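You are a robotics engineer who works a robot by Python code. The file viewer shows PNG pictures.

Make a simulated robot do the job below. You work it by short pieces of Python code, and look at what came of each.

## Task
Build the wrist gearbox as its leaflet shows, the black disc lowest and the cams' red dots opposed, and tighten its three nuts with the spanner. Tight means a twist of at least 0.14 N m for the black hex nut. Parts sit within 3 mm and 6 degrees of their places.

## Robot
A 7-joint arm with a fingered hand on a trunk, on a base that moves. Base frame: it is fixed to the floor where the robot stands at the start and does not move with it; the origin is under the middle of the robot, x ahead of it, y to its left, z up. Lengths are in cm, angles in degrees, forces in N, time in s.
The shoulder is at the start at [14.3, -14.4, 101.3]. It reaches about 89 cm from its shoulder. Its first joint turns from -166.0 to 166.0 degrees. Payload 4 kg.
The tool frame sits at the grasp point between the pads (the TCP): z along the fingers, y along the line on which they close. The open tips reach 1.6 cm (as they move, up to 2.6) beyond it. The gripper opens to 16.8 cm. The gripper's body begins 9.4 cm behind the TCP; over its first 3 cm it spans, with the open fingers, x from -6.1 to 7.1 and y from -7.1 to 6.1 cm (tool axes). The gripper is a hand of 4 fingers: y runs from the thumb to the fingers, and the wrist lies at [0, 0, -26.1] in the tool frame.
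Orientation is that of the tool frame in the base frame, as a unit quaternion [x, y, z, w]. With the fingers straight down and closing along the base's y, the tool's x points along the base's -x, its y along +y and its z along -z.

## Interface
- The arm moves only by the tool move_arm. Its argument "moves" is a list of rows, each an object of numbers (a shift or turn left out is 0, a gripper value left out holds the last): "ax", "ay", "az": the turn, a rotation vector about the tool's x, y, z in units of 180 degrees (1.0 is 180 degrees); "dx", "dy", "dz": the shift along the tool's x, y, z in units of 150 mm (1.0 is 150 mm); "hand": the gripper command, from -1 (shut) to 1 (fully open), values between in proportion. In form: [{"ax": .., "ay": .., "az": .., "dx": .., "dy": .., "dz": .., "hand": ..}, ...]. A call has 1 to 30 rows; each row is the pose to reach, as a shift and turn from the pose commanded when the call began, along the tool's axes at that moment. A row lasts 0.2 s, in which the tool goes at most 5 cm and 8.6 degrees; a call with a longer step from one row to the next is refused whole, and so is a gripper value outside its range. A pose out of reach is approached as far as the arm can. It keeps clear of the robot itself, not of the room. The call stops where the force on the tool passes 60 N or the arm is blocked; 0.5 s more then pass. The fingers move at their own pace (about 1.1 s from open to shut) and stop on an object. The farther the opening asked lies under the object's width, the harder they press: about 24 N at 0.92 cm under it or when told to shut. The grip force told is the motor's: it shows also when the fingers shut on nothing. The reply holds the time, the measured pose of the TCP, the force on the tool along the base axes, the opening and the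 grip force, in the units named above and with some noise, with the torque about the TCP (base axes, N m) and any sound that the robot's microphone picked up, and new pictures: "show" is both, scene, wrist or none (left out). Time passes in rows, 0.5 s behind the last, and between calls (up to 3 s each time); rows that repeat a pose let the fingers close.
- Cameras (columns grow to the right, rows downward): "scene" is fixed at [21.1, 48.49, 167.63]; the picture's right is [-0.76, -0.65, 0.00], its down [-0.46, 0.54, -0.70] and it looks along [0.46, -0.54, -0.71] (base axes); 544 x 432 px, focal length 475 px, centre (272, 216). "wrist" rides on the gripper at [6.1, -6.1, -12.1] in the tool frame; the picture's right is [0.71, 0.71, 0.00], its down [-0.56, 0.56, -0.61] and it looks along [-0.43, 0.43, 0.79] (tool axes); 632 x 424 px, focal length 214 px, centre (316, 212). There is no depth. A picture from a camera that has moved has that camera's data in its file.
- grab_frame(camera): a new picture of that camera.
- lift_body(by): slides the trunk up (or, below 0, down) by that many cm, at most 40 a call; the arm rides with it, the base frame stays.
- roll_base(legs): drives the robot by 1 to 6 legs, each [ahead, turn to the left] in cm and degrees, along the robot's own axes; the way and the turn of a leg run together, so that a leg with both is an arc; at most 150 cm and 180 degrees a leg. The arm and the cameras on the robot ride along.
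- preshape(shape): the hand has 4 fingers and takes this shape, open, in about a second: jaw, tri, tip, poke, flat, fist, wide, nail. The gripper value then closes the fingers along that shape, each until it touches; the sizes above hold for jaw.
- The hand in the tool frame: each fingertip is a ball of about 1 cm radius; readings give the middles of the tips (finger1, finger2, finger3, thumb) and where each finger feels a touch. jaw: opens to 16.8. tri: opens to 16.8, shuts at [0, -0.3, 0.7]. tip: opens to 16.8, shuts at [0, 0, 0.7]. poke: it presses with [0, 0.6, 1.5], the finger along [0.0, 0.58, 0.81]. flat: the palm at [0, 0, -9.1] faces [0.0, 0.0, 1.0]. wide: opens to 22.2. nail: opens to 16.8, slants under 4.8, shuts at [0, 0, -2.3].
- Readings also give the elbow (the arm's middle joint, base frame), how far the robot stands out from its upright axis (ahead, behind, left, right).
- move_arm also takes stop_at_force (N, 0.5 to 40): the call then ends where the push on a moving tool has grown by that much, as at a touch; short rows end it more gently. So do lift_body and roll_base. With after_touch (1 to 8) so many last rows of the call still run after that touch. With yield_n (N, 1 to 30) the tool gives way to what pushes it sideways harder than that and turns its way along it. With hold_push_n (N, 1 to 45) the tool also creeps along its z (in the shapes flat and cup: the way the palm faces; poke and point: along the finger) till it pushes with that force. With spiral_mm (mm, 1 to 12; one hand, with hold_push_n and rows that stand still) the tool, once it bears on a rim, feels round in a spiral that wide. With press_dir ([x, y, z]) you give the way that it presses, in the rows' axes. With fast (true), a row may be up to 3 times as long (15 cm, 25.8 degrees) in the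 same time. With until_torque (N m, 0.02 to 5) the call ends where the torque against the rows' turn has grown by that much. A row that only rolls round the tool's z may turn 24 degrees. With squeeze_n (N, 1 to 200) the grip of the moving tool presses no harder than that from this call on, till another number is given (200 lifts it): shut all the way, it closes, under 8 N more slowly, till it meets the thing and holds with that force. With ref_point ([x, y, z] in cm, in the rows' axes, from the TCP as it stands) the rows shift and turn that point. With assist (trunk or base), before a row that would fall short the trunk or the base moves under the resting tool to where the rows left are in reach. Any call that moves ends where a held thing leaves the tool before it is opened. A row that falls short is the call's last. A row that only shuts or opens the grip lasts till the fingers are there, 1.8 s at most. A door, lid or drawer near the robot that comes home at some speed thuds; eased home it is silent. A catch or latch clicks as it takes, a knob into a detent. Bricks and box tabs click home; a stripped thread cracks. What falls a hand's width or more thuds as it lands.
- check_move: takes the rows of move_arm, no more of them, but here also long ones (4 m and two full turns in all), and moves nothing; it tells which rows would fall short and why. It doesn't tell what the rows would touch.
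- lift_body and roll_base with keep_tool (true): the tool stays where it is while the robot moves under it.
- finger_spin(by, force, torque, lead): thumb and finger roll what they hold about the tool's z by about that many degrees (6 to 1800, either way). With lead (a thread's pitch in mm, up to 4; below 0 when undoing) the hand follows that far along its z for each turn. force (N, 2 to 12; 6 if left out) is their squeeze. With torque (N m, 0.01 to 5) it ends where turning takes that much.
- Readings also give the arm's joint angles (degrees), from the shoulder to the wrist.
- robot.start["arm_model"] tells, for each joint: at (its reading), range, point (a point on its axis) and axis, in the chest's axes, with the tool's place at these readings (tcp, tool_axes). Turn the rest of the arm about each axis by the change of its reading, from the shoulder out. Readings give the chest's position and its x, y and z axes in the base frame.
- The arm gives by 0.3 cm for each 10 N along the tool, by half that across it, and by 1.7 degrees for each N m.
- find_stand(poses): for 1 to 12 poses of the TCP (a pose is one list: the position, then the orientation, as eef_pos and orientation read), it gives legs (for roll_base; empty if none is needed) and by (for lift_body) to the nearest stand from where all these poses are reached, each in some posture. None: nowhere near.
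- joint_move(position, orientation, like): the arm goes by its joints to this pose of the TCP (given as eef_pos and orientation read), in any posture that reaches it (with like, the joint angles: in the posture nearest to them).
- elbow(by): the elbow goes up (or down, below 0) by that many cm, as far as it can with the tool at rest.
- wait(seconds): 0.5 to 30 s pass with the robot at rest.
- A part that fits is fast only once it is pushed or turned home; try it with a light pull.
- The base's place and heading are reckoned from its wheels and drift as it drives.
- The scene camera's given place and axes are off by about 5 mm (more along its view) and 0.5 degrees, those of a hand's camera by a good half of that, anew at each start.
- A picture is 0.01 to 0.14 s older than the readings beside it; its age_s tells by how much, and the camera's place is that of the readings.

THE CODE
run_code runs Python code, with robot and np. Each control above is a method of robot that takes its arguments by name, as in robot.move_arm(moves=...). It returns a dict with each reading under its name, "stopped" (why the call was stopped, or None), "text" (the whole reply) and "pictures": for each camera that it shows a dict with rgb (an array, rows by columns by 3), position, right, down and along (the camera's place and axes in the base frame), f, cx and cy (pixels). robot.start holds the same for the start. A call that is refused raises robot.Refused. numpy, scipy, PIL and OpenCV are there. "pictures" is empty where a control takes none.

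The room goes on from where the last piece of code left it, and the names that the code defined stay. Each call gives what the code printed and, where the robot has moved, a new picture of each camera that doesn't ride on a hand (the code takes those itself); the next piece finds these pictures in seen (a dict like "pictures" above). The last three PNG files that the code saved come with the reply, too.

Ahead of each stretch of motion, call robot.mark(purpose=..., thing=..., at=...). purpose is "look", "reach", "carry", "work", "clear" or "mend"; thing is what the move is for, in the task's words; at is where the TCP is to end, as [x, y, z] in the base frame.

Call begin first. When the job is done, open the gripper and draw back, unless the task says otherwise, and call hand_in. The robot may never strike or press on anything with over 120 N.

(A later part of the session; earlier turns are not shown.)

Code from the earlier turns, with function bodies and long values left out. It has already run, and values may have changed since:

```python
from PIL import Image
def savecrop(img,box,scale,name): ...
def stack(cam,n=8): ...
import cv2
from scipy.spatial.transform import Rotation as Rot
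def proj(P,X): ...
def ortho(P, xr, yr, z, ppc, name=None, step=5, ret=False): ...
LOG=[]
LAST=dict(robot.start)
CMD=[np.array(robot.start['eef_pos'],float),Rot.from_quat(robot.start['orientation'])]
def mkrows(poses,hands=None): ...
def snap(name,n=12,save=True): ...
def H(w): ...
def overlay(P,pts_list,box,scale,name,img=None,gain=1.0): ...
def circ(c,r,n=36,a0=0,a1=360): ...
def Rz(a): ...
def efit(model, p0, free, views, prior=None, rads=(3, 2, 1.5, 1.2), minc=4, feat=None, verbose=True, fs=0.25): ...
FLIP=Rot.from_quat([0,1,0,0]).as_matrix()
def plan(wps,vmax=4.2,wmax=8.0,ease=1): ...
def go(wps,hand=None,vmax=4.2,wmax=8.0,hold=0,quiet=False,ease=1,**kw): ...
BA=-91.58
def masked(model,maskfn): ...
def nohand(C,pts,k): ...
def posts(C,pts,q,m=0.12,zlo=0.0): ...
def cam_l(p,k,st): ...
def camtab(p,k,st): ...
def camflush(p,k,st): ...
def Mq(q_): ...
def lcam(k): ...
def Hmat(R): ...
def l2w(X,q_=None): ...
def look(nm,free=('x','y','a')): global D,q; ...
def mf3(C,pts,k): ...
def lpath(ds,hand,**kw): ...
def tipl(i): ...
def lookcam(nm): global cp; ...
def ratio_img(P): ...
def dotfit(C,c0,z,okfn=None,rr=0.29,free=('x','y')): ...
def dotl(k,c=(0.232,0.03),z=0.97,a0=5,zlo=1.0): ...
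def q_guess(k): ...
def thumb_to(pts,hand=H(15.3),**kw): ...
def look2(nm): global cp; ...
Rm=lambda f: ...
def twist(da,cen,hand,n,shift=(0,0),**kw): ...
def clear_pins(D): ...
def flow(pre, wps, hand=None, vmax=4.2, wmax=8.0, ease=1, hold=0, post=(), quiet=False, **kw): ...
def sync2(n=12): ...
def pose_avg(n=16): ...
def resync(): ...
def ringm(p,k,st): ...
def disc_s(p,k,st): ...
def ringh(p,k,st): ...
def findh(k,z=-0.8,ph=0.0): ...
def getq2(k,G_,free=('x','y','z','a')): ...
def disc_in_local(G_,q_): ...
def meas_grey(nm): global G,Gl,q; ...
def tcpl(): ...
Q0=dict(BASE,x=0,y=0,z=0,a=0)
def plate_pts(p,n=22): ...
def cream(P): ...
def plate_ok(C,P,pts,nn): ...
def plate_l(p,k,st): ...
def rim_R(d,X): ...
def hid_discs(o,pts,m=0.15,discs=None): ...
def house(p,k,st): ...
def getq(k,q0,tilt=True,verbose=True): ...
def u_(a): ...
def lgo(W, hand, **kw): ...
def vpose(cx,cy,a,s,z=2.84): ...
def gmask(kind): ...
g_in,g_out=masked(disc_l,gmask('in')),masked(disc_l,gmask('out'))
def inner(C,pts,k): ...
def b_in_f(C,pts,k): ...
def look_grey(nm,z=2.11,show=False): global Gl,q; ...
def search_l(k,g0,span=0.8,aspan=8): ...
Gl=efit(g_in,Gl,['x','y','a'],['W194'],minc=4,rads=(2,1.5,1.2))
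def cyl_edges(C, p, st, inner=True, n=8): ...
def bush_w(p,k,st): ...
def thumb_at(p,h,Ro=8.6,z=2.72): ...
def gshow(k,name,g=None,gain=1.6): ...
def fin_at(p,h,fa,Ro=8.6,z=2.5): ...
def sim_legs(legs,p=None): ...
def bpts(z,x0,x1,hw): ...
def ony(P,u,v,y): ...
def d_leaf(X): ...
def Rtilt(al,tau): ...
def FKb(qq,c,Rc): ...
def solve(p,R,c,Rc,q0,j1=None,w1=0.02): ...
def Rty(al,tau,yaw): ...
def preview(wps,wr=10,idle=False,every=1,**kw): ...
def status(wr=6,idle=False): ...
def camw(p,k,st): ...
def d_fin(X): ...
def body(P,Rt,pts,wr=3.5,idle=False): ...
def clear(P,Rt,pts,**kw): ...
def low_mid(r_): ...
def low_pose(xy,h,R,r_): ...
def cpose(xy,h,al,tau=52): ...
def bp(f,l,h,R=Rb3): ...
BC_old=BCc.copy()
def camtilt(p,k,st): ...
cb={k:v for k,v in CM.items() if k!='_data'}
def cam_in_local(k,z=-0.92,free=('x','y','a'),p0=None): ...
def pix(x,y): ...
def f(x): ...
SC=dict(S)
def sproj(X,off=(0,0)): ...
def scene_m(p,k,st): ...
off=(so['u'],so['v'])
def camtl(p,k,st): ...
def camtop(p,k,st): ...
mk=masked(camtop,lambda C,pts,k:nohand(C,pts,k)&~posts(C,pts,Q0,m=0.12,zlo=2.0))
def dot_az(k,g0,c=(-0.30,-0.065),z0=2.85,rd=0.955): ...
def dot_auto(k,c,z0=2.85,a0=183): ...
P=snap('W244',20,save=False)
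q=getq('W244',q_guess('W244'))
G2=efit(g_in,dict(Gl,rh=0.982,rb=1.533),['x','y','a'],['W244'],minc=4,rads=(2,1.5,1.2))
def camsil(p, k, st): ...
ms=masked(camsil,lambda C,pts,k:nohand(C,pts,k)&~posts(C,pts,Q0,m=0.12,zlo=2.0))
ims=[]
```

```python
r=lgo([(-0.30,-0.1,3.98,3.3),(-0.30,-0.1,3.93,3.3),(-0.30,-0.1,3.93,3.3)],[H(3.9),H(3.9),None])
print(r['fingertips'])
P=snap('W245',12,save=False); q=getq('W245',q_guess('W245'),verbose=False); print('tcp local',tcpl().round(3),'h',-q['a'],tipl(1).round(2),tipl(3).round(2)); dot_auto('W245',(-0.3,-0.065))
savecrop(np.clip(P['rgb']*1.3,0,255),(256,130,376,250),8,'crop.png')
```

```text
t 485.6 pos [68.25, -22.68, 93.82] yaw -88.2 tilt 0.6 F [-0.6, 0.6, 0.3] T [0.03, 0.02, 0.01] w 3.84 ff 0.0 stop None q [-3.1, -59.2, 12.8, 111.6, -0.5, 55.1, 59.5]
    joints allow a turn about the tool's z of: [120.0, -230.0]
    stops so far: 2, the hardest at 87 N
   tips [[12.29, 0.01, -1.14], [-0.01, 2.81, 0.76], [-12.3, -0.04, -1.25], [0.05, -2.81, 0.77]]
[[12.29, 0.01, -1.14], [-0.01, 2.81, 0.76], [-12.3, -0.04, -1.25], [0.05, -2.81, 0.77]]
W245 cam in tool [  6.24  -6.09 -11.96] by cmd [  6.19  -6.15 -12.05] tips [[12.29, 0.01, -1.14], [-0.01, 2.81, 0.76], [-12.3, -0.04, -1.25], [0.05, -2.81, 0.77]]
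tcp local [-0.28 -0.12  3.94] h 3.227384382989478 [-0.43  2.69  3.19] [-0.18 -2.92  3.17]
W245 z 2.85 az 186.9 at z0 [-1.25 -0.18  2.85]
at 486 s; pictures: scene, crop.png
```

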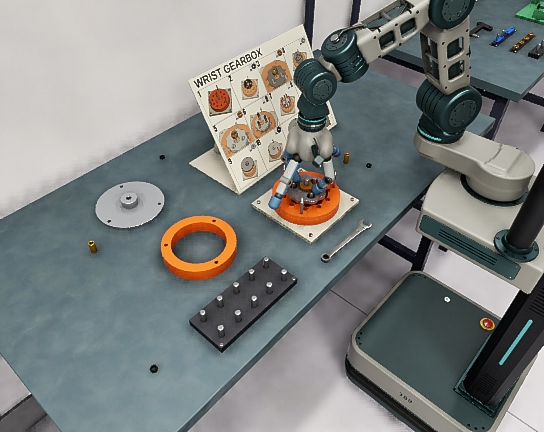

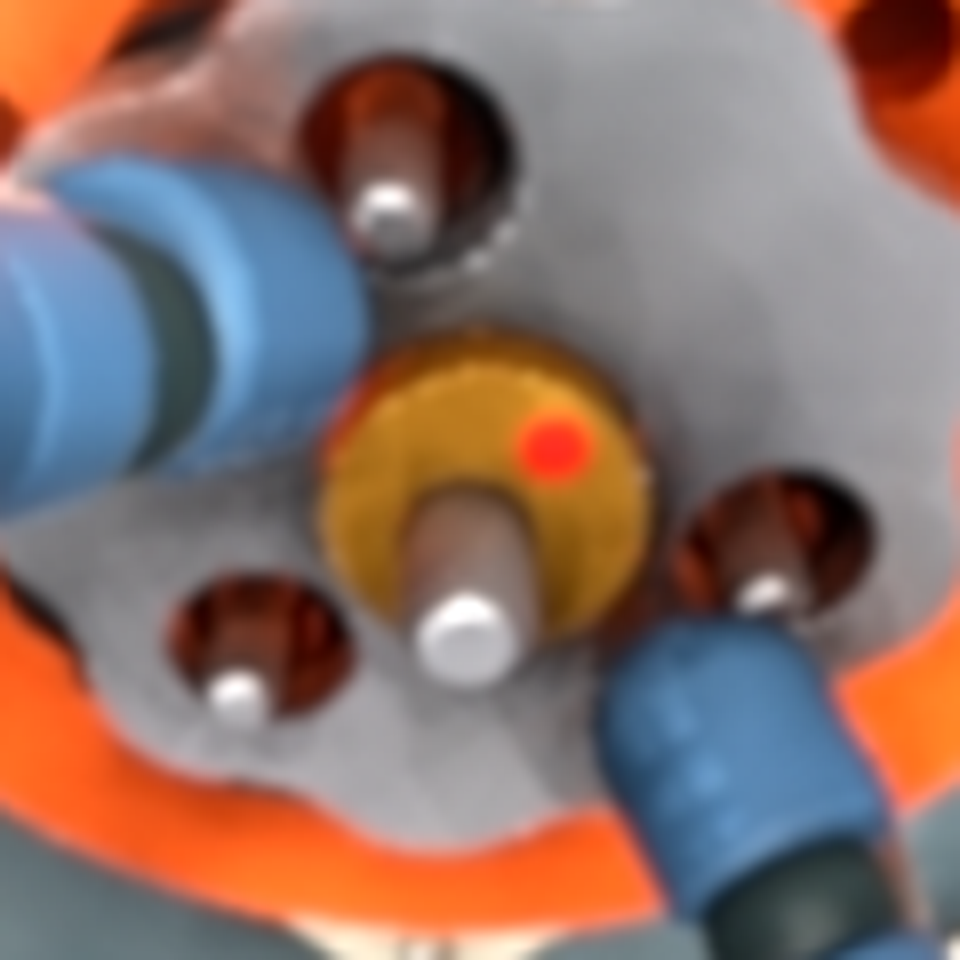

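```python
r=lpath([(0.02,0.0,-0.02,0.5)]*2,[None,-1],squeeze_n=2)
P=snap('W246',8,save=False); q=getq('W246',q_guess('W246'),verbose=False); print('tcp local',tcpl().round(3),'h',-q['a']); dot_auto('W246',(-0.3,-0.065))
robot.mark(purpose='work',thing='second cam',at=[float(x) for x in l2w([-0.3,-0.06,3.95])])
r=twist(-7.0,(-0.28,-0.06),-1,3,shift=(0.0,-0.02))
P=snap('W247',16,save=False); q=getq('W247',q_guess('W247')); print('tcp local',tcpl().round(3),'h',-q['a'],tipl(1).round(2),tipl(3).round(2))
savecrop(np.clip(P['rgb']*1.3,0,255),(256,130,376,250),8,'crop.png')
G2=efit(g_in,dict(Gl,rh=0.982,rb=1.533),['x','y','a'],['W247'],minc=4,rads=(2,1.5,1.2))
dot_auto('W247',(-0.3,-0.065)); dot_auto('W247',(G2['x'],G2['y']))
```

```text
t 486.8 pos [68.23, -22.69, 93.79] yaw -87.7 tilt 0.6 F [-0.8, 1.3, 1.9] T [0.0, 0.05, 0.04] w 2.74 ff 2.1 stop None q [-3.1, -59.3, 12.8, 111.6, -0.5, 55.0, 58.9]
    touch: [-, [0.0, 1.45, 0.76], -, [-0.26, -1.79, 1.19]]
    joints allow a turn about the tool's z of: [120.0, -230.0]
    stops so far: 2, the hardest at 87 N
   tips [[12.18, 0.0, -1.1], [-0.05, 2.16, 0.59], [-12.28, -0.06, -1.07], [0.09, -2.28, 0.61]]
W246 cam in tool [  6.21  -6.08 -11.98] by cmd [  6.17  -6.16 -12.06] tips [[12.18, 0.0, -1.1], [-0.05, 2.16, 0.59], [-12.28, -0.06, -1.07], [0.09, -2.28, 0.61]]
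tcp local [-0.26 -0.13  3.92] h 3.760530956845355
W246 z 2.83 az 186.9 at z0 [-1.25 -0.19  2.85]
t 487.8 pos [68.15, -22.76, 93.79] yaw -94.6 tilt 0.4 F [-0.7, -1.0, 0.4] T [0.03, 0.0, -0.03] w 2.68 ff 2.3 stop None q [-3.8, -58.5, 12.5, 112.0, -0.3, 55.2, 65.6]
    touch: [-, [0.09, 1.5, 0.83], -, [0.02, -1.44, 0.88]]
    joints allow a turn about the tool's z of: [110.0, -240.0]
    stops so far: 2, the hardest at 87 N
   tips [[11.65, 0.02, -0.58], [-0.05, 2.16, 0.59], [-11.64, 0.07, -0.6], [0.07, -2.1, 0.59]]
W247 cam in tool [  6.2   -6.13 -11.91] by cmd [  6.11  -6.26 -11.97] tips [[11.65, 0.02, -0.58], [-0.05, 2.16, 0.59], [-11.64, 0.07, -0.6], [0.07, -2.1, 0.59]]
x=0.234(0.004) y=0.169(0.004) z=-3.924(0.008) a=3.121(0.038) tx=0.012(0.055) ty=-0.556(0.060) | n [169] rms 0.25
tcp local [-0.2  -0.16  3.93] h -3.121441641340211 [-0.04  2.    3.34] [-0.39 -2.25  3.34]
x=-0.293(0.007) y=-0.042(0.006) a=0.772(0.115) | n [61] rms 0.32
W247 z 2.86 az 185.4 at z0 [-1.25 -0.15  2.85]
W247 z 2.84 az 186.2 at z0 [-1.25 -0.15  2.85]
at 488 s; pictures: scene, crop.png
```

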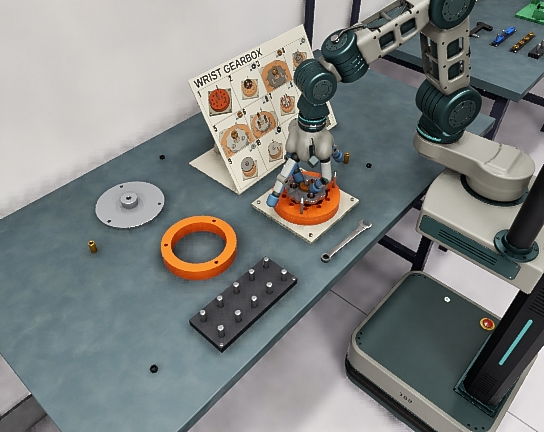

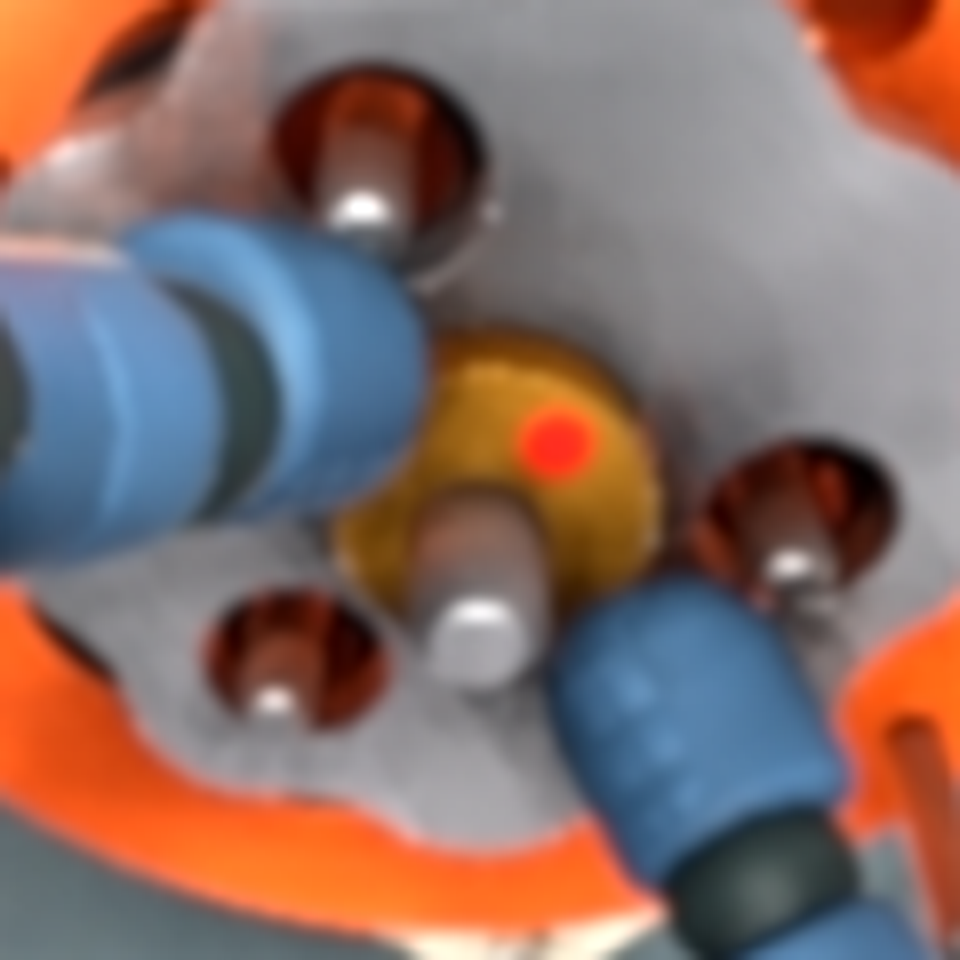

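```python
robot.mark(purpose='mend',thing='second cam',at=[float(x) for x in l2w([-0.135,-1.11,4.4])])
r=lgo([(-0.2,-0.16,3.93,-3.1),(-0.2,-0.25,4.5,-6),(-0.17,-0.7,4.95,-13),(-0.135,-1.11,4.95,-20)],H(3.9))
P=snap('W248',16,save=False); q=getq('W248',q_guess('W248')); print('tcp local',tcpl().round(3),'h',-q['a'],tipl(1).round(2),tipl(3).round(2))
savecrop(np.clip(P['rgb']*1.3,0,255),(256,130,376,250),8,'crop.png')
G2=efit(g_in,dict(Gl,rh=0.982,rb=1.533),['x','y','a'],['W248'],minc=4,rads=(2,1.5,1.2))
dot_auto('W248',(-0.3,-0.065))
```

```text
t 489.7 pos [67.34, -22.75, 94.75] yaw -111.6 tilt 0.4 F [0.6, 0.1, -0.1] T [0.0, -0.01, 0.03] w 3.94 ff 0.0 stop None q [-5.7, -57.5, 9.7, 113.5, 0.0, 56.4, 83.3]
    joints allow a turn about the tool's z of: [90.0, -250.0]
    stops so far: 2, the hardest at 87 N
   tips [[12.39, 0.01, -1.25], [0.05, 2.91, 0.73], [-12.46, 0.07, -1.36], [0.0, -2.9, 0.61]]
W248 cam in tool [  6.26  -6.06 -11.96] by cmd [  6.23  -6.06 -11.95] tips [[12.39, 0.01, -1.25], [0.05, 2.91, 0.73], [-12.46, 0.07, -1.36], [0.0, -2.9, 0.61]]
x=-0.096(0.004) y=0.984(0.005) z=-4.882(0.008) a=20.266(0.043) tx=0.118(0.060) ty=-0.546(0.066) | n [159] rms 0.25
tcp local [-0.2  -0.96  4.88] h -20.26584972296834 [0.75 1.79 4.15] [-1.21 -3.68  4.28]
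x=-0.315(0.007) y=-0.055(0.006) a=0.457(0.129) | n [60] rms 0.31
W248 z 2.86 az 185.7 at z0 [-1.24 -0.16  2.85]
at 490 s; pictures: scene, crop.png
```

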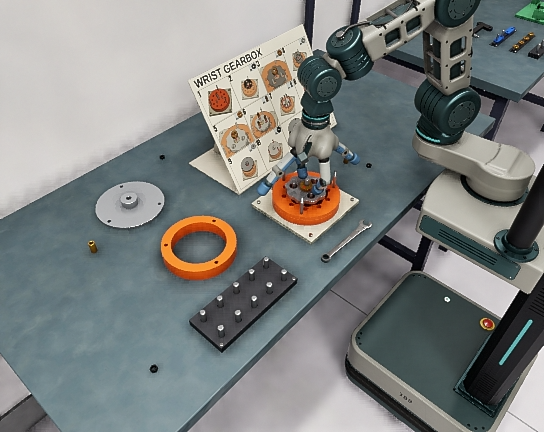

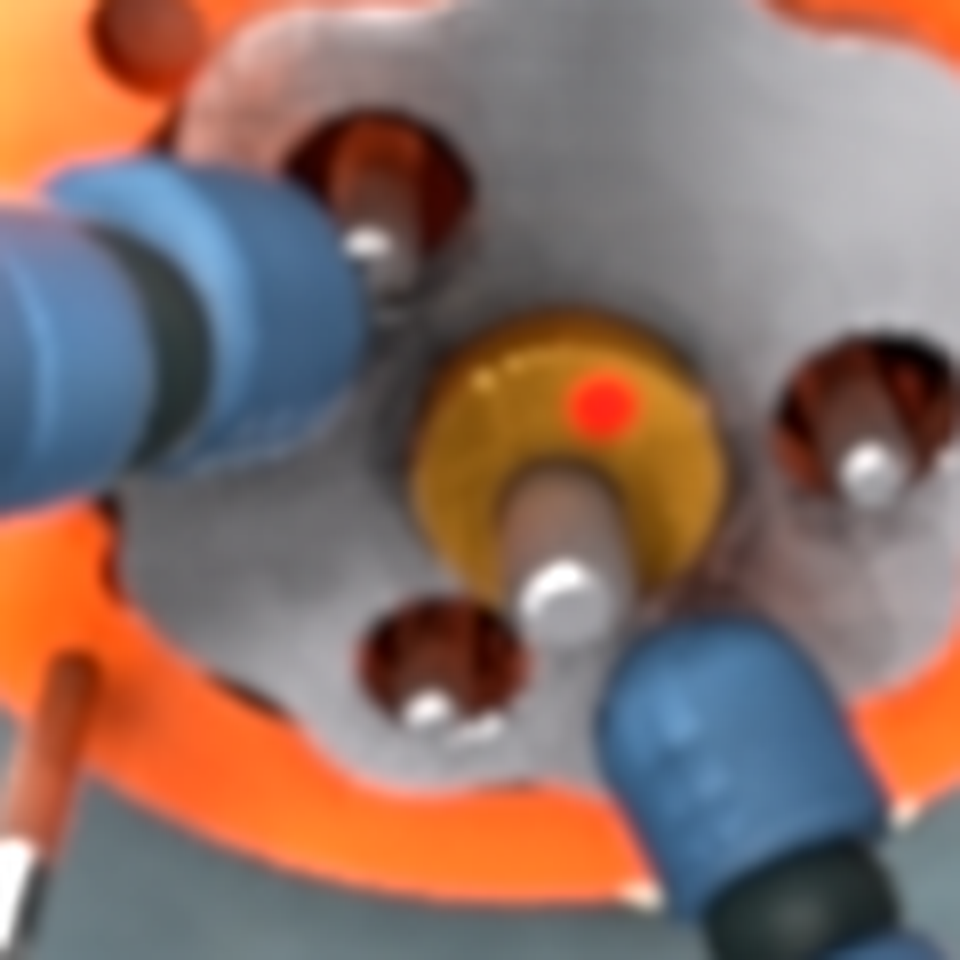

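```python
ds=[(0.03,-0.25,-0.1)]+[(0.03,-0.25,-z) for z in (0.22,0.32,0.4,0.48,0.56,0.64,0.72,0.8)]
r=lpath(ds,None,stop_at_force=2.5)
P=snap('W249',16,save=False); q=getq('W249',q_guess('W249')); print('tcp local',tcpl().round(3),'h',-q['a'],tipl(1).round(2),tipl(3).round(2))
savecrop(np.clip(P['rgb']*1.3,0,255),(256,130,376,250),8,'crop.png')
dot_auto('W249',(-0.3,-0.065))
```

```text
t 492.0 pos [66.95, -22.75, 94.12] yaw -111.3 tilt 0.3 F [-0.5, -0.5, 0.1] T [0.01, -0.02, 0.04] w 3.83 ff 0.1 stop None q [-5.8, -57.9, 10.1, 114.7, -0.1, 54.8, 83.6]
    joints allow a turn about the tool's z of: [90.0, -260.0]
    stops so far: 2, the hardest at 87 N
   tips [[12.39, 0.01, -1.25], [0.07, 3.0, 0.67], [-12.46, 0.07, -1.36], [0.0, -2.9, 0.61]]
W249 cam in tool [  6.19  -5.97 -11.81] by cmd [  6.14  -6.14 -11.95] tips [[12.39, 0.01, -1.25], [0.07, 3.0, 0.67], [-12.46, 0.07, -1.36], [0.0, -2.9, 0.61]]
x=-0.234(0.004) y=1.308(0.005) z=-4.120(0.008) a=20.000(0.043) tx=0.114(0.060) ty=-0.471(0.066) | n [151] rms 0.25
tcp local [-0.19 -1.31  4.12] h -19.999562073672504 [0.76 1.53 3.45] [-1.19 -4.04  3.52]
W249 z 3.02 az 184.2 at z0 [-1.17 -0.07  2.85]
at 492 s; pictures: scene, crop.png
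```

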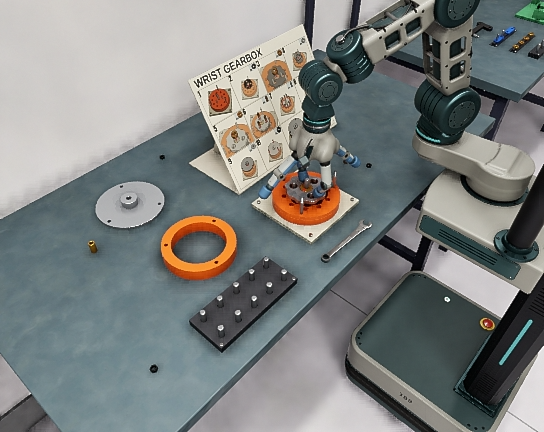

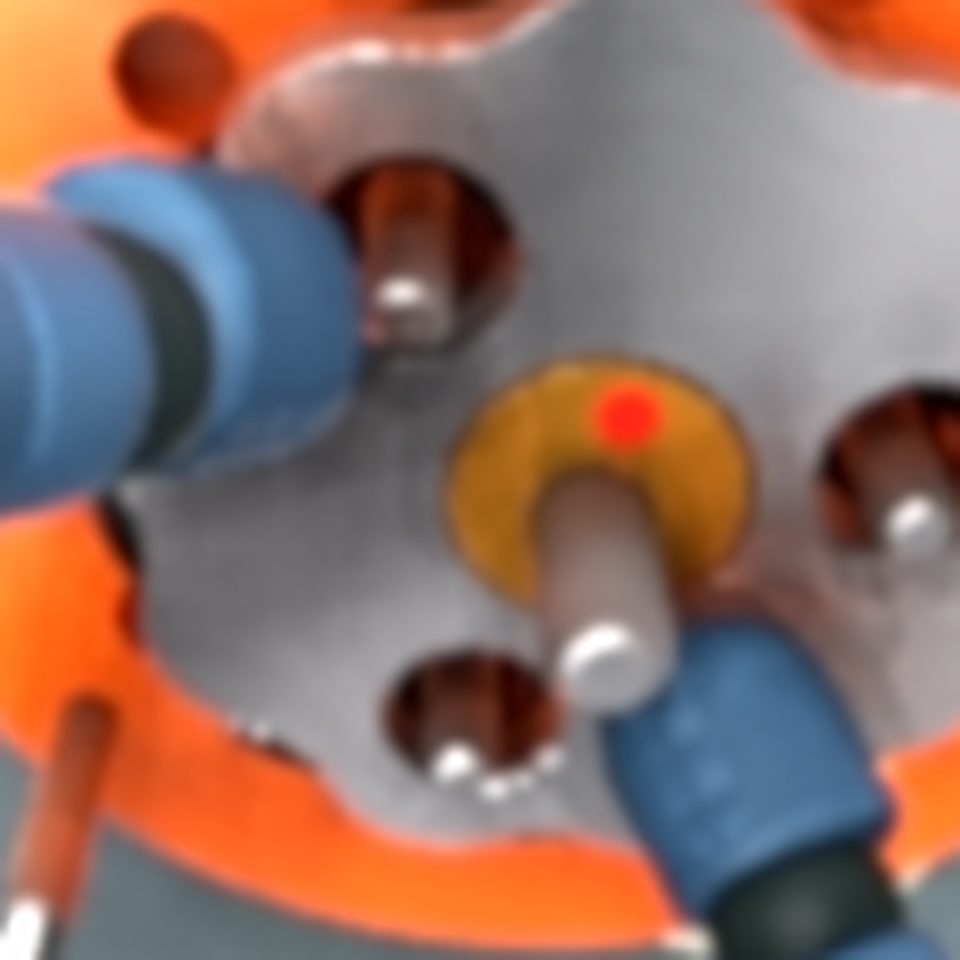

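```python
P=snap('W250',30,save=False); q=getq('W250',q_guess('W250'))
G2=efit(g_in,dict(Gl,rh=0.982,rb=1.533),['x','y','a'],['W250'],minc=4,rads=(2,1.5,1.2))
for z in (1.95,2.0,2.05):
    cf=efit(mk,dict(cb,x=-0.3,y=-0.05,z=z,a=185,tx=0,ty=0,r=1.5),['x','y','a'],['W250'],rads=(2,1.5,1.2),minc=4)
    uv=proj(lcam('W250'),np.array([cf['x'],cf['y'],z])+0.955*u_(185)); dot_az('W250',uv,(cf['x'],cf['y']),z)
a_=ortho(lcam('W250'),(-2.6,2.0),(-2.3,2.3),2.0,170,None,step=1); a_=np.clip(a_*1.3,0,255).astype(np.uint8).copy()
cv2.circle(a_,(int((2.3-G2['y'])*170),int((2.0-G2['x'])*170)),int(1.533*170),(0,255,0),1); cv2.circle(a_,(int((2.3)*170),int((2.0)*170)),int(0.5*170),(0,255,0),1); Image.fromarray(a_).save('ov.png')
```

```text
W250 cam in tool [  6.19  -5.97 -11.81] by cmd [  6.14  -6.14 -11.95] tips [[12.39, 0.01, -1.25], [0.07, 3.0, 0.67], [-12.46, 0.07, -1.36], [0.0, -2.9, 0.61]]
x=-0.234(0.004) y=1.308(0.005) z=-4.120(0.008) a=20.001(0.043) tx=0.108(0.060) ty=-0.469(0.066) | n [151] rms 0.25
x=-0.284(0.007) y=-0.060(0.005) a=0.537(0.132) | n [77] rms 0.28
x=-0.217(0.007) y=-0.004(0.009) a=192.300(0.703) | n [59] rms 0.31
W250 z 1.91 az 191.3 at z0 [-1.17 -0.21  1.95]
x=-0.292(0.009) y=-0.011(0.007) a=193.856(0.654) | n [57] rms 0.31
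W250 z 2.05 az 193.8 at z0 [-1.2  -0.22  2.  ]
x=-0.275(0.008) y=-0.023(0.008) a=193.324(0.667) | n [57] rms 0.29
W250 z 2.02 az 192.5 at z0 [-1.22 -0.24  2.05]
at 492 s; pictures: ov.png
```

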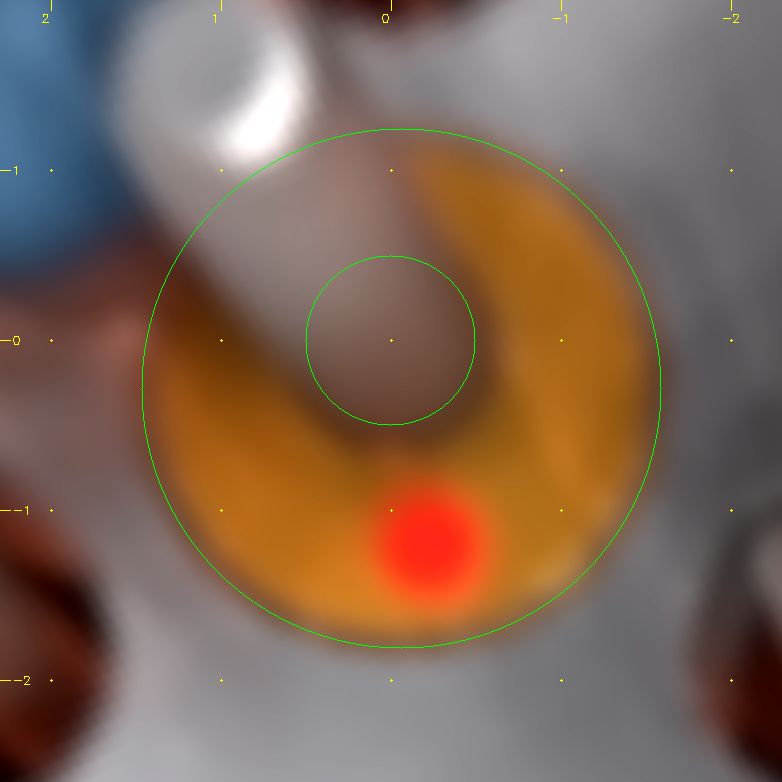

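```python
def lposes(W):
    c=tcpl(); h0=-q['a']; M=Hmat(CMD[1])@Mq(q); p0,R0=CMD[0].copy(),CMD[1]
    return [(p0+M@(np.array(w[:3])-c),Rot.from_euler('z',(w[3]-h0+180)%360-180,degrees=True)*R0) for w in W]
def f1_at(x,y,z,h): 
    t=np.array([x,y,z])-12.4*u_(h+180)-[0,0,1.28]; return (t[0],t[1],t[2],h)
W=[(-0.2,-1.4,5.4,-20),(-0.2,-2.6,7.6,-28),(-0.2,-8,7.6,-60),f1_at(-1.8,-0.6,7.2,-83),f1_at(-1.75,-0.45,3.9,-83)]
wps=lposes(W); preview(wps,wr=3.9,idle=True,vmax=3,wmax=8)
ps=plan(wps,3,8,1); r=robot.check_move(moves=mkrows(ps)); print(len(ps),r['text'])
```

```text
[ 66.7 -22.8  95.2] [ -6. -58.   9. 114.   0.  57.  86.] e 0.00 clr 13.8 idle wall 44.9 low 95.3
[ 65.8 -22.7  96.9] [ -6. -60.   6. 113.   0.  60.  93.] e 0.00 clr 14.4 idle wall 45.2 low 97.1
[ 64.6 -22.7  97.5] [ -6. -62.   5. 114.   0.  61. 103.] e 0.00 clr 14.5 idle wall 45.1 low 97.6
[ 63.3 -22.7  97.5] [ -6. -64.   4. 115.   0.  61. 112.] e 0.00 clr 14.4 idle wall 45.1 low 97.6
[ 62.  -22.6  97.5] [ -6. -66.   3. 116.   0.  61. 122.] e 0.00 clr 14.6 idle wall 45.3 low 97.6
[ 60.7 -22.6  97.4] [ -6. -68.   2. 117.   0.  61. 132.] e 0.00 clr 14.9 idle wall 45.7 low 97.5
[ 59.2 -22.5  97. ] [ -6. -71.   2. 118.   0.  60. 142.] e 0.00 clr 15.4 idle wall 46.4 low 97.2
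[ 57.6 -22.5  96.5] [ -6. -74.   2. 119.   0.  59. 152.] e 0.00 clr 16.0 idle wall 47.5 low 96.6
[ 56.2 -22.4  95.7] [ -6. -77.   2. 121.   0.  57. 162.] e 0.00 clr 16.6 idle wall 48.7 low 95.9
[ 55.6 -22.4  93.9] [ -6. -78.   4. 123.   0.  53. 166.] e 0.00 clr 16.1 idle wall 49.2 low 94.0
[ 55.7 -22.4  92.5] [ -6. -78.   6. 124.   0.  50. 166.] e 0.00 clr 15.4 idle wall 49.1 low 92.6
11 every row is in reach
fingertips at the last pose, as now bent (base frame): [[67.9, -21.3, 93.8], [55.9, -25.5, 91.8], [43.2, -23.7, 93.7], [55.3, -19.6, 91.9]]
at 492 s; pictures: scene
```

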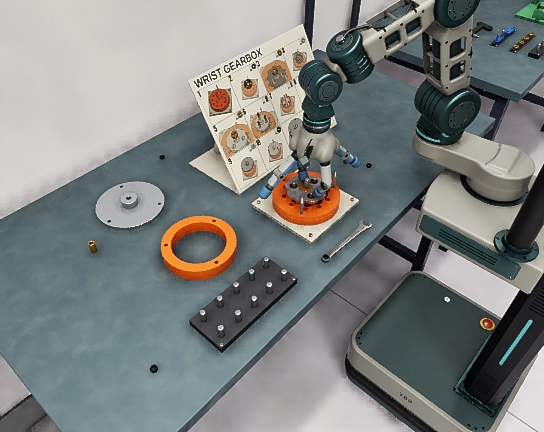

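```python
W=[(-0.2,-1.4,5.4,-20),(-0.1,-2.6,7.6,-27),(1.0,-8,7.6,-54),f1_at(-1.9,-0.6,7.0,-72),f1_at(-1.75,-0.42,3.75,-72)]
wps=lposes(W); robot.mark(purpose='mend',thing='second cam',at=[float(x) for x in wps[-1][0]])
r=go(wps,hand=None,vmax=3,wmax=8,ease=1)
P=snap('W251',20); q=getq('W251',q_guess('W251')); print('tcp local',tcpl().round(3),'h',-q['a'],tipl(0).round(2))
```

```text
t 494.5 pos [56.08, -24.67, 92.33] yaw -163.6 tilt 0.2 F [-0.1, 0.4, 0.8] T [0.01, 0.02, 0.0] w 3.97 ff 0.1 stop None q [-12.4, -68.1, -1.8, 133.0, -0.1, 48.9, 152.4]
    joints allow a turn about the tool's z of: [20.0, -320.0]
    stops so far: 2, the hardest at 87 N
W251 cam in tool [  6.13  -6.06 -11.97] by cmd [  6.15  -6.21 -11.93] tips [[12.39, 0.01, -1.25], [-0.04, 2.92, 0.6], [-12.46, 0.07, -1.36], [0.0, -2.9, 0.61]]
x=-12.127(0.004) y=1.863(0.007) z=-2.504(0.011) a=71.948(0.052) tx=-0.363(0.070) ty=0.007(0.060) | n [90] rms 0.25
tcp local [  1.97 -12.11   2.49] h -71.94828331543006 [-1.87 -0.33  3.74]
at 495 s; pictures: scene, wrist.png
```

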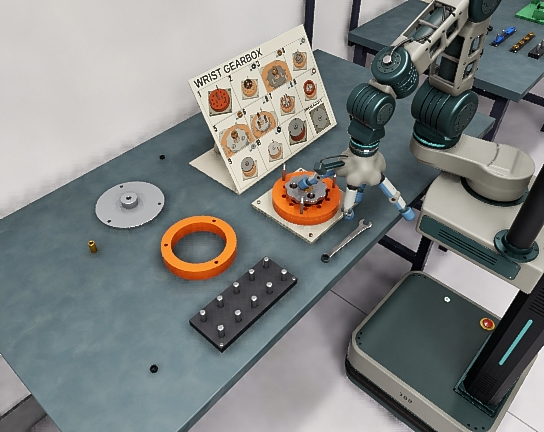

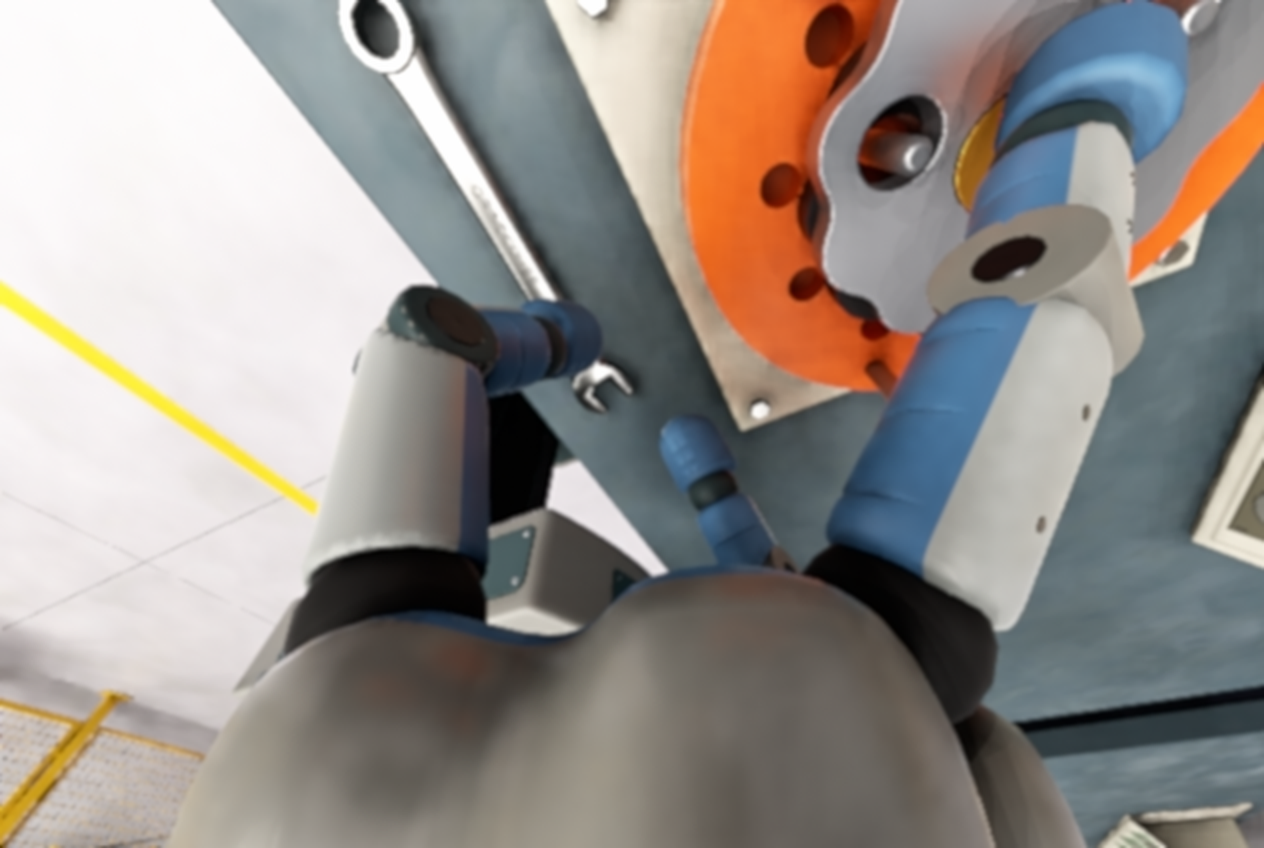

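```python
def ballpts(C,c,r_=0.92):
    d=c-C['position']; d/=np.linalg.norm(d); a=np.cross(d,[0,0,1.]); a/=np.linalg.norm(a); b=np.cross(d,a); th=np.linspace(0,2*np.pi,40)
    return c+r_*(np.outer(np.cos(th),a)+np.outer(np.sin(th),b))
C=lcam('W251')
overlay(C,[proj(C,ballpts(C,tipl(0))),proj(C,circ((-0.28,-0.05,2.0),1.5,60)[0]),proj(C,np.vstack([circ((0,0,z),0.5,24)[0] for z in (2,4.55)]+[circ(3.1*u_(a)+[0,0,2.55],0.35,16)[0] for a in (0,120,240)]))],(420,0,632,150),5,'ov.png');
S=stack('scene',16); SC['rgb']=S['rgb']; SL=dict(position=Rz(BA).T@(SC['position']-BC_old))
overlay(SC,[sproj(ballpts(SL,tipl(0)),off),sproj(circ((-0.28,-0.05,2.0),1.5,60)[0],off),sproj(circ((0,0,4.55),0.5,16)[0],off)],(288,164,332,202),20,'ov2.png',gain=1.2);
```

```text
at 495 s; pictures: ov.png, ov2.png
```

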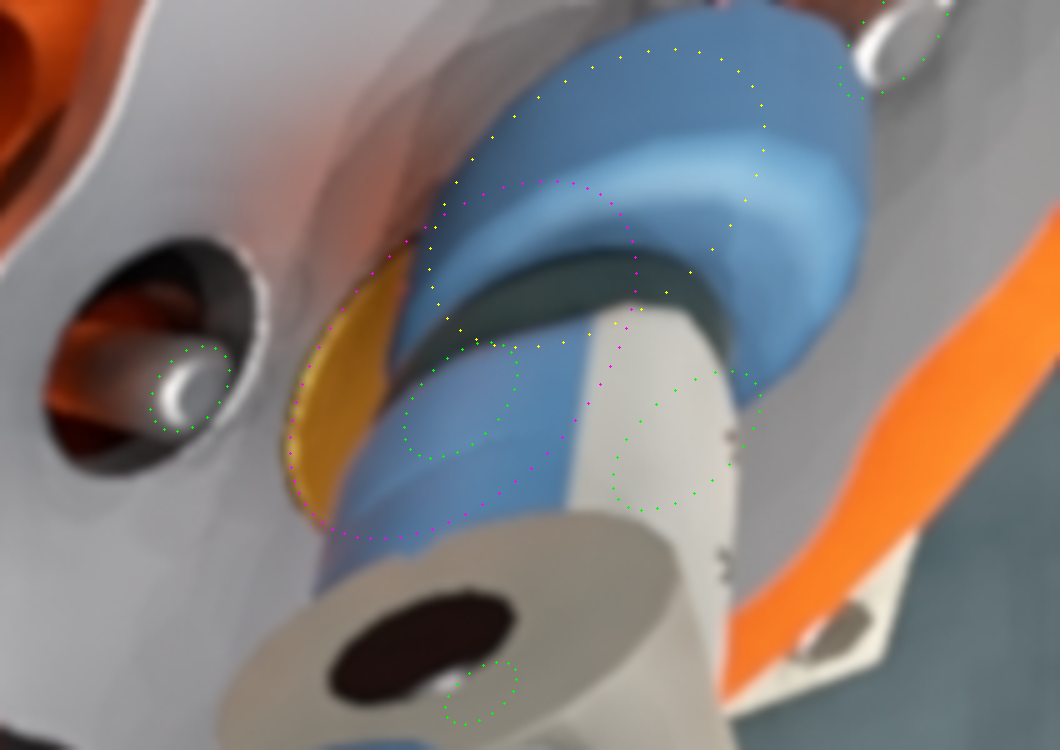

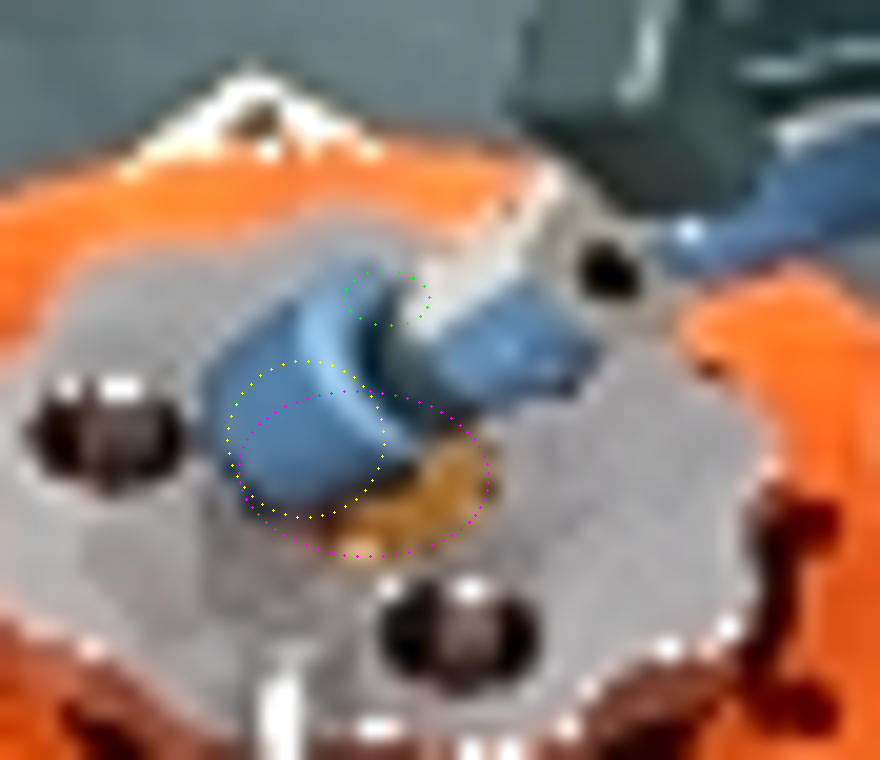

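```python
ds=[(0.25,0,-0.25),(0.44,0,-0.55)]+[(0.44,0,-z) for z in (0.7,0.8,0.9,1.0,1.1,1.2,1.3,1.4)]
r=lpath(ds,None,stop_at_force=4)
P=snap('W252',16,save=False); q=getq('W252',q_guess('W252')); print('tcp local',tcpl().round(3),'h',-q['a'],tipl(0).round(2))
def touchl():
    out=[]
    for t in LAST.get('touch',[]) or []:
        out.append(None if t is None else (Mq(q).T@(FLIP@np.array(t)-[q['x'],q['y'],q['z']])).round(2))
    return out
print(touchl()); savecrop(P['rgb'],(420,0,632,150),5,'crop.png')
```

```text
t 497.1 pos [56.05, -25.12, 91.23] yaw -163.2 tilt 0.6 F [0.0, 2.6, 2.9] T [0.06, -0.29, 0.18] w 3.97 ff 0.0 stop stopped in row 10: the force on the tool changed by as much as was asked; the commanded pose now lies on the row's line, as far along as the tool got q [-12.3, -68.7, -1.3, 135.0, 0.7, 46.1, 152.0]
    touch: [[12.5, 0.27, -0.96], -, -, -]
    joints allow a turn about the tool's z of: [20.0, -20.0]
    stops so far: 2, the hardest at 87 N
    stopped in row 10: the force on the tool changed by as much as was asked; the commanded pose now lies on the row's line, as far along as the tool got
   tips [[12.5, -0.04, -1.39], [-0.04, 2.92, 0.6], [-12.46, 0.07, -1.36], [0.0, -2.9, 0.61]]
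W252 cam in tool [  6.28  -6.25 -12.16] by cmd [  6.28  -6.25 -12.16] tips [[12.5, -0.04, -1.39], [-0.04, 2.92, 0.6], [-12.46, 0.07, -1.36], [0.0, -2.9, 0.61]]
x=-12.153(0.004) y=1.584(0.009) z=-1.632(0.012) a=71.846(0.056) tx=-0.136(0.075) ty=-0.398(0.071) | n [82] rms 0.26
tcp local [  2.28 -12.05   1.54] h -71.84568862855726 [-1.65 -0.2   3.02]
[array([-1.36, -0.1 ,  2.59]), None, None, None]
at 497 s; pictures: scene, crop.png
```

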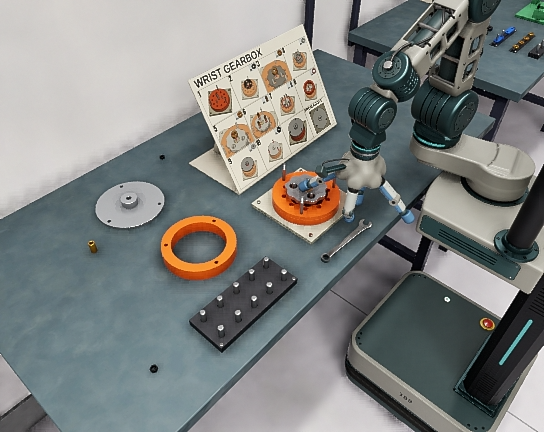

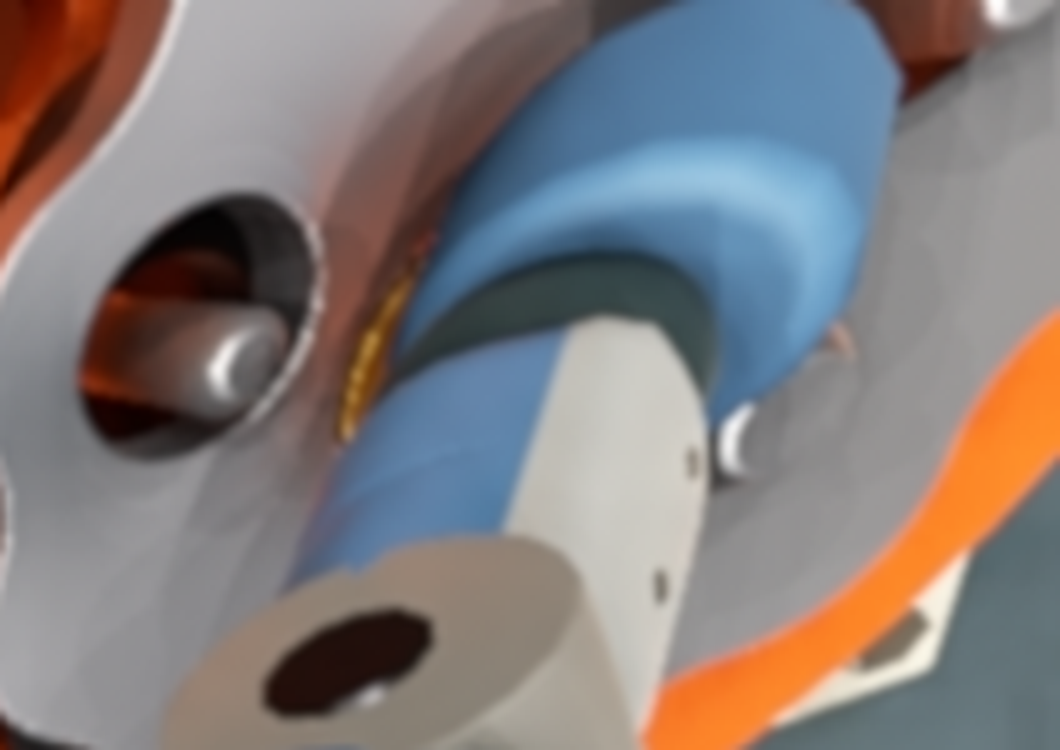

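```python
def f1go(W,**kw):
    t=tipl(0); return lpath([(w[0]-t[0],w[1]-t[1],w[2]-t[2]) for w in W],None,**kw)
r=f1go([(-1.72,-0.3,3.3),(-1.6,-0.8,3.45),(-1.2,-1.05,3.35),(-1.12,-1.0,3.15)])
P=snap('W253',16,save=False); q=getq('W253',q_guess('W253')); print('tcp local',tcpl().round(3),'h',-q['a'],tipl(0).round(2),touchl())
savecrop(P['rgb'],(420,0,632,150),5,'crop.png')
```

```text
t 498.4 pos [55.12, -25.73, 91.44] yaw -163.1 tilt 0.2 F [-1.4, 2.4, 2.7] T [0.06, -0.22, 0.16] w 3.97 ff 0.1 stop None q [-12.6, -69.9, -2.9, 136.5, 0.5, 46.3, 153.6]
    touch: [[12.64, 0.33, -0.87], -, -, -]
    joints allow a turn about the tool's z of: [20.0, -20.0]
    stops so far: 2, the hardest at 87 N
   tips [[12.41, 0.05, -1.28], [-0.04, 2.92, 0.6], [-12.46, 0.07, -1.36], [0.0, -2.9, 0.61]]
W253 cam in tool [  6.23  -6.34 -12.04] by cmd [  6.15  -6.26 -12.11] tips [[12.41, 0.05, -1.28], [-0.04, 2.92, 0.6], [-12.46, 0.07, -1.36], [0.0, -2.9, 0.61]]
x=-13.207(0.005) y=1.325(0.010) z=-1.673(0.019) a=71.706(0.077) tx=-0.154(0.082) ty=-0.235(0.078) | n [71] rms 0.28
tcp local [  2.89 -12.96   1.61] h -71.70562033102019 [-0.96 -1.17  2.95] [array([-0.77, -0.86,  2.54]), None, None, None]
at 498 s; pictures: scene, crop.png
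```

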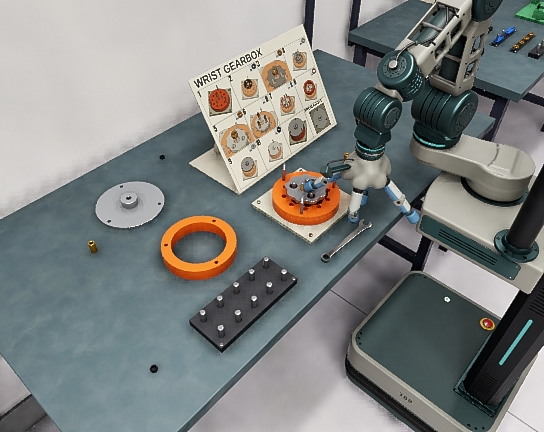

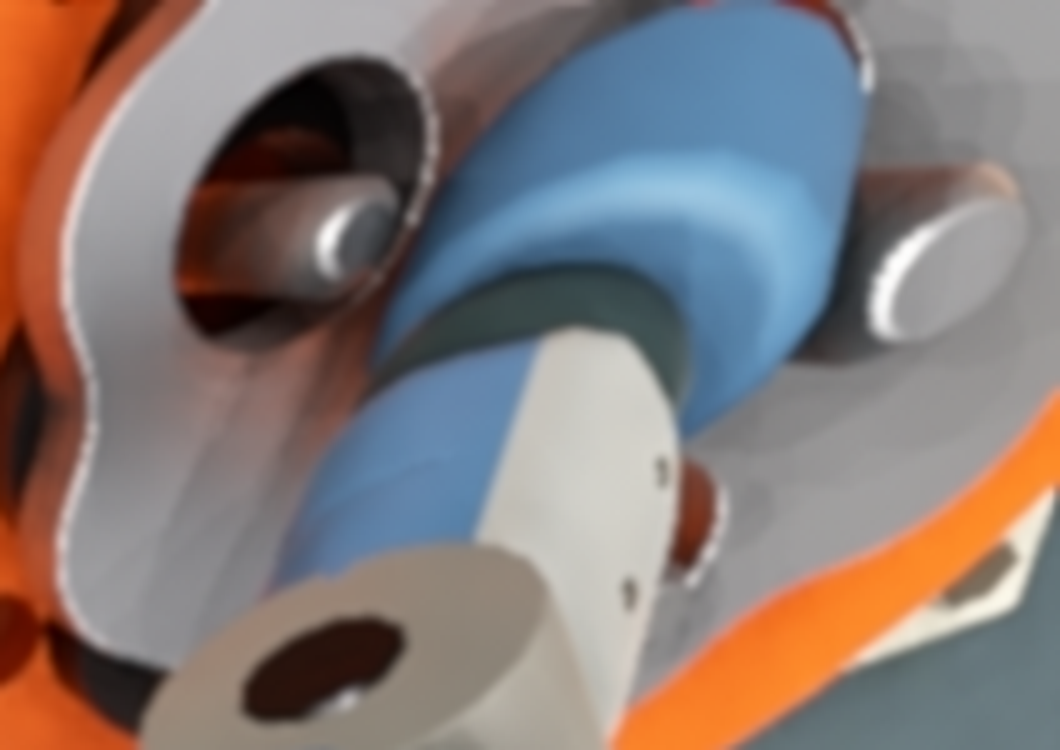

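```python
robot.mark(purpose='work',thing='second cam',at=[float(x) for x in CMD[0]])
d0=0.10*u_(230)+[0,0,-0.12]
ds=[tuple(d0)]+[tuple(d0+s*u_(133)) for s in (0.11,0.22,0.33,0.44)]
r=lpath(ds,None)
P=snap('W254',16,save=False); q=getq('W254',q_guess('W254')); print('tcp local',tcpl().round(3),'h',-q['a'],tipl(0).round(2),touchl())
savecrop(P['rgb'],(420,0,632,150),5,'crop.png')
S=stack('scene',16); savecrop(S['rgb'],(288,164,332,202),20,'scene.png')
```

```text
t 499.9 pos [55.5, -25.34, 91.34] yaw -163.3 tilt 0.8 F [-2.6, -0.6, 4.1] T [0.14, -0.5, -0.06] w 3.97 ff 0.0 stop None q [-12.9, -69.8, -2.5, 136.2, 1.2, 46.0, 153.6]
    touch: [[12.28, 0.19, -0.61], -, -, -]
    joints allow a turn about the tool's z of: [20.0, -20.0]
    stops so far: 2, the hardest at 87 N
   tips [[12.31, -0.02, -1.21], [-0.04, 2.92, 0.6], [-12.46, 0.07, -1.36], [0.0, -2.9, 0.61]]
W254 cam in tool [  6.    -6.13 -11.96] by cmd [  5.95  -6.04 -12.09] tips [[12.31, -0.02, -1.21], [-0.04, 2.92, 0.6], [-12.46, 0.07, -1.36], [0.0, -2.9, 0.61]]
x=-12.870(0.004) y=1.465(0.009) z=-1.822(0.014) a=72.174(0.060) tx=-0.171(0.073) ty=-0.840(0.076) | n [71] rms 0.24
tcp local [  2.55 -12.73   1.63] h -72.17426422852 [-1.24 -1.03  3.02] [array([-1.03, -0.99,  2.42]), None, None, None]
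at 500 s; pictures: scene, crop.png, scene.png
```

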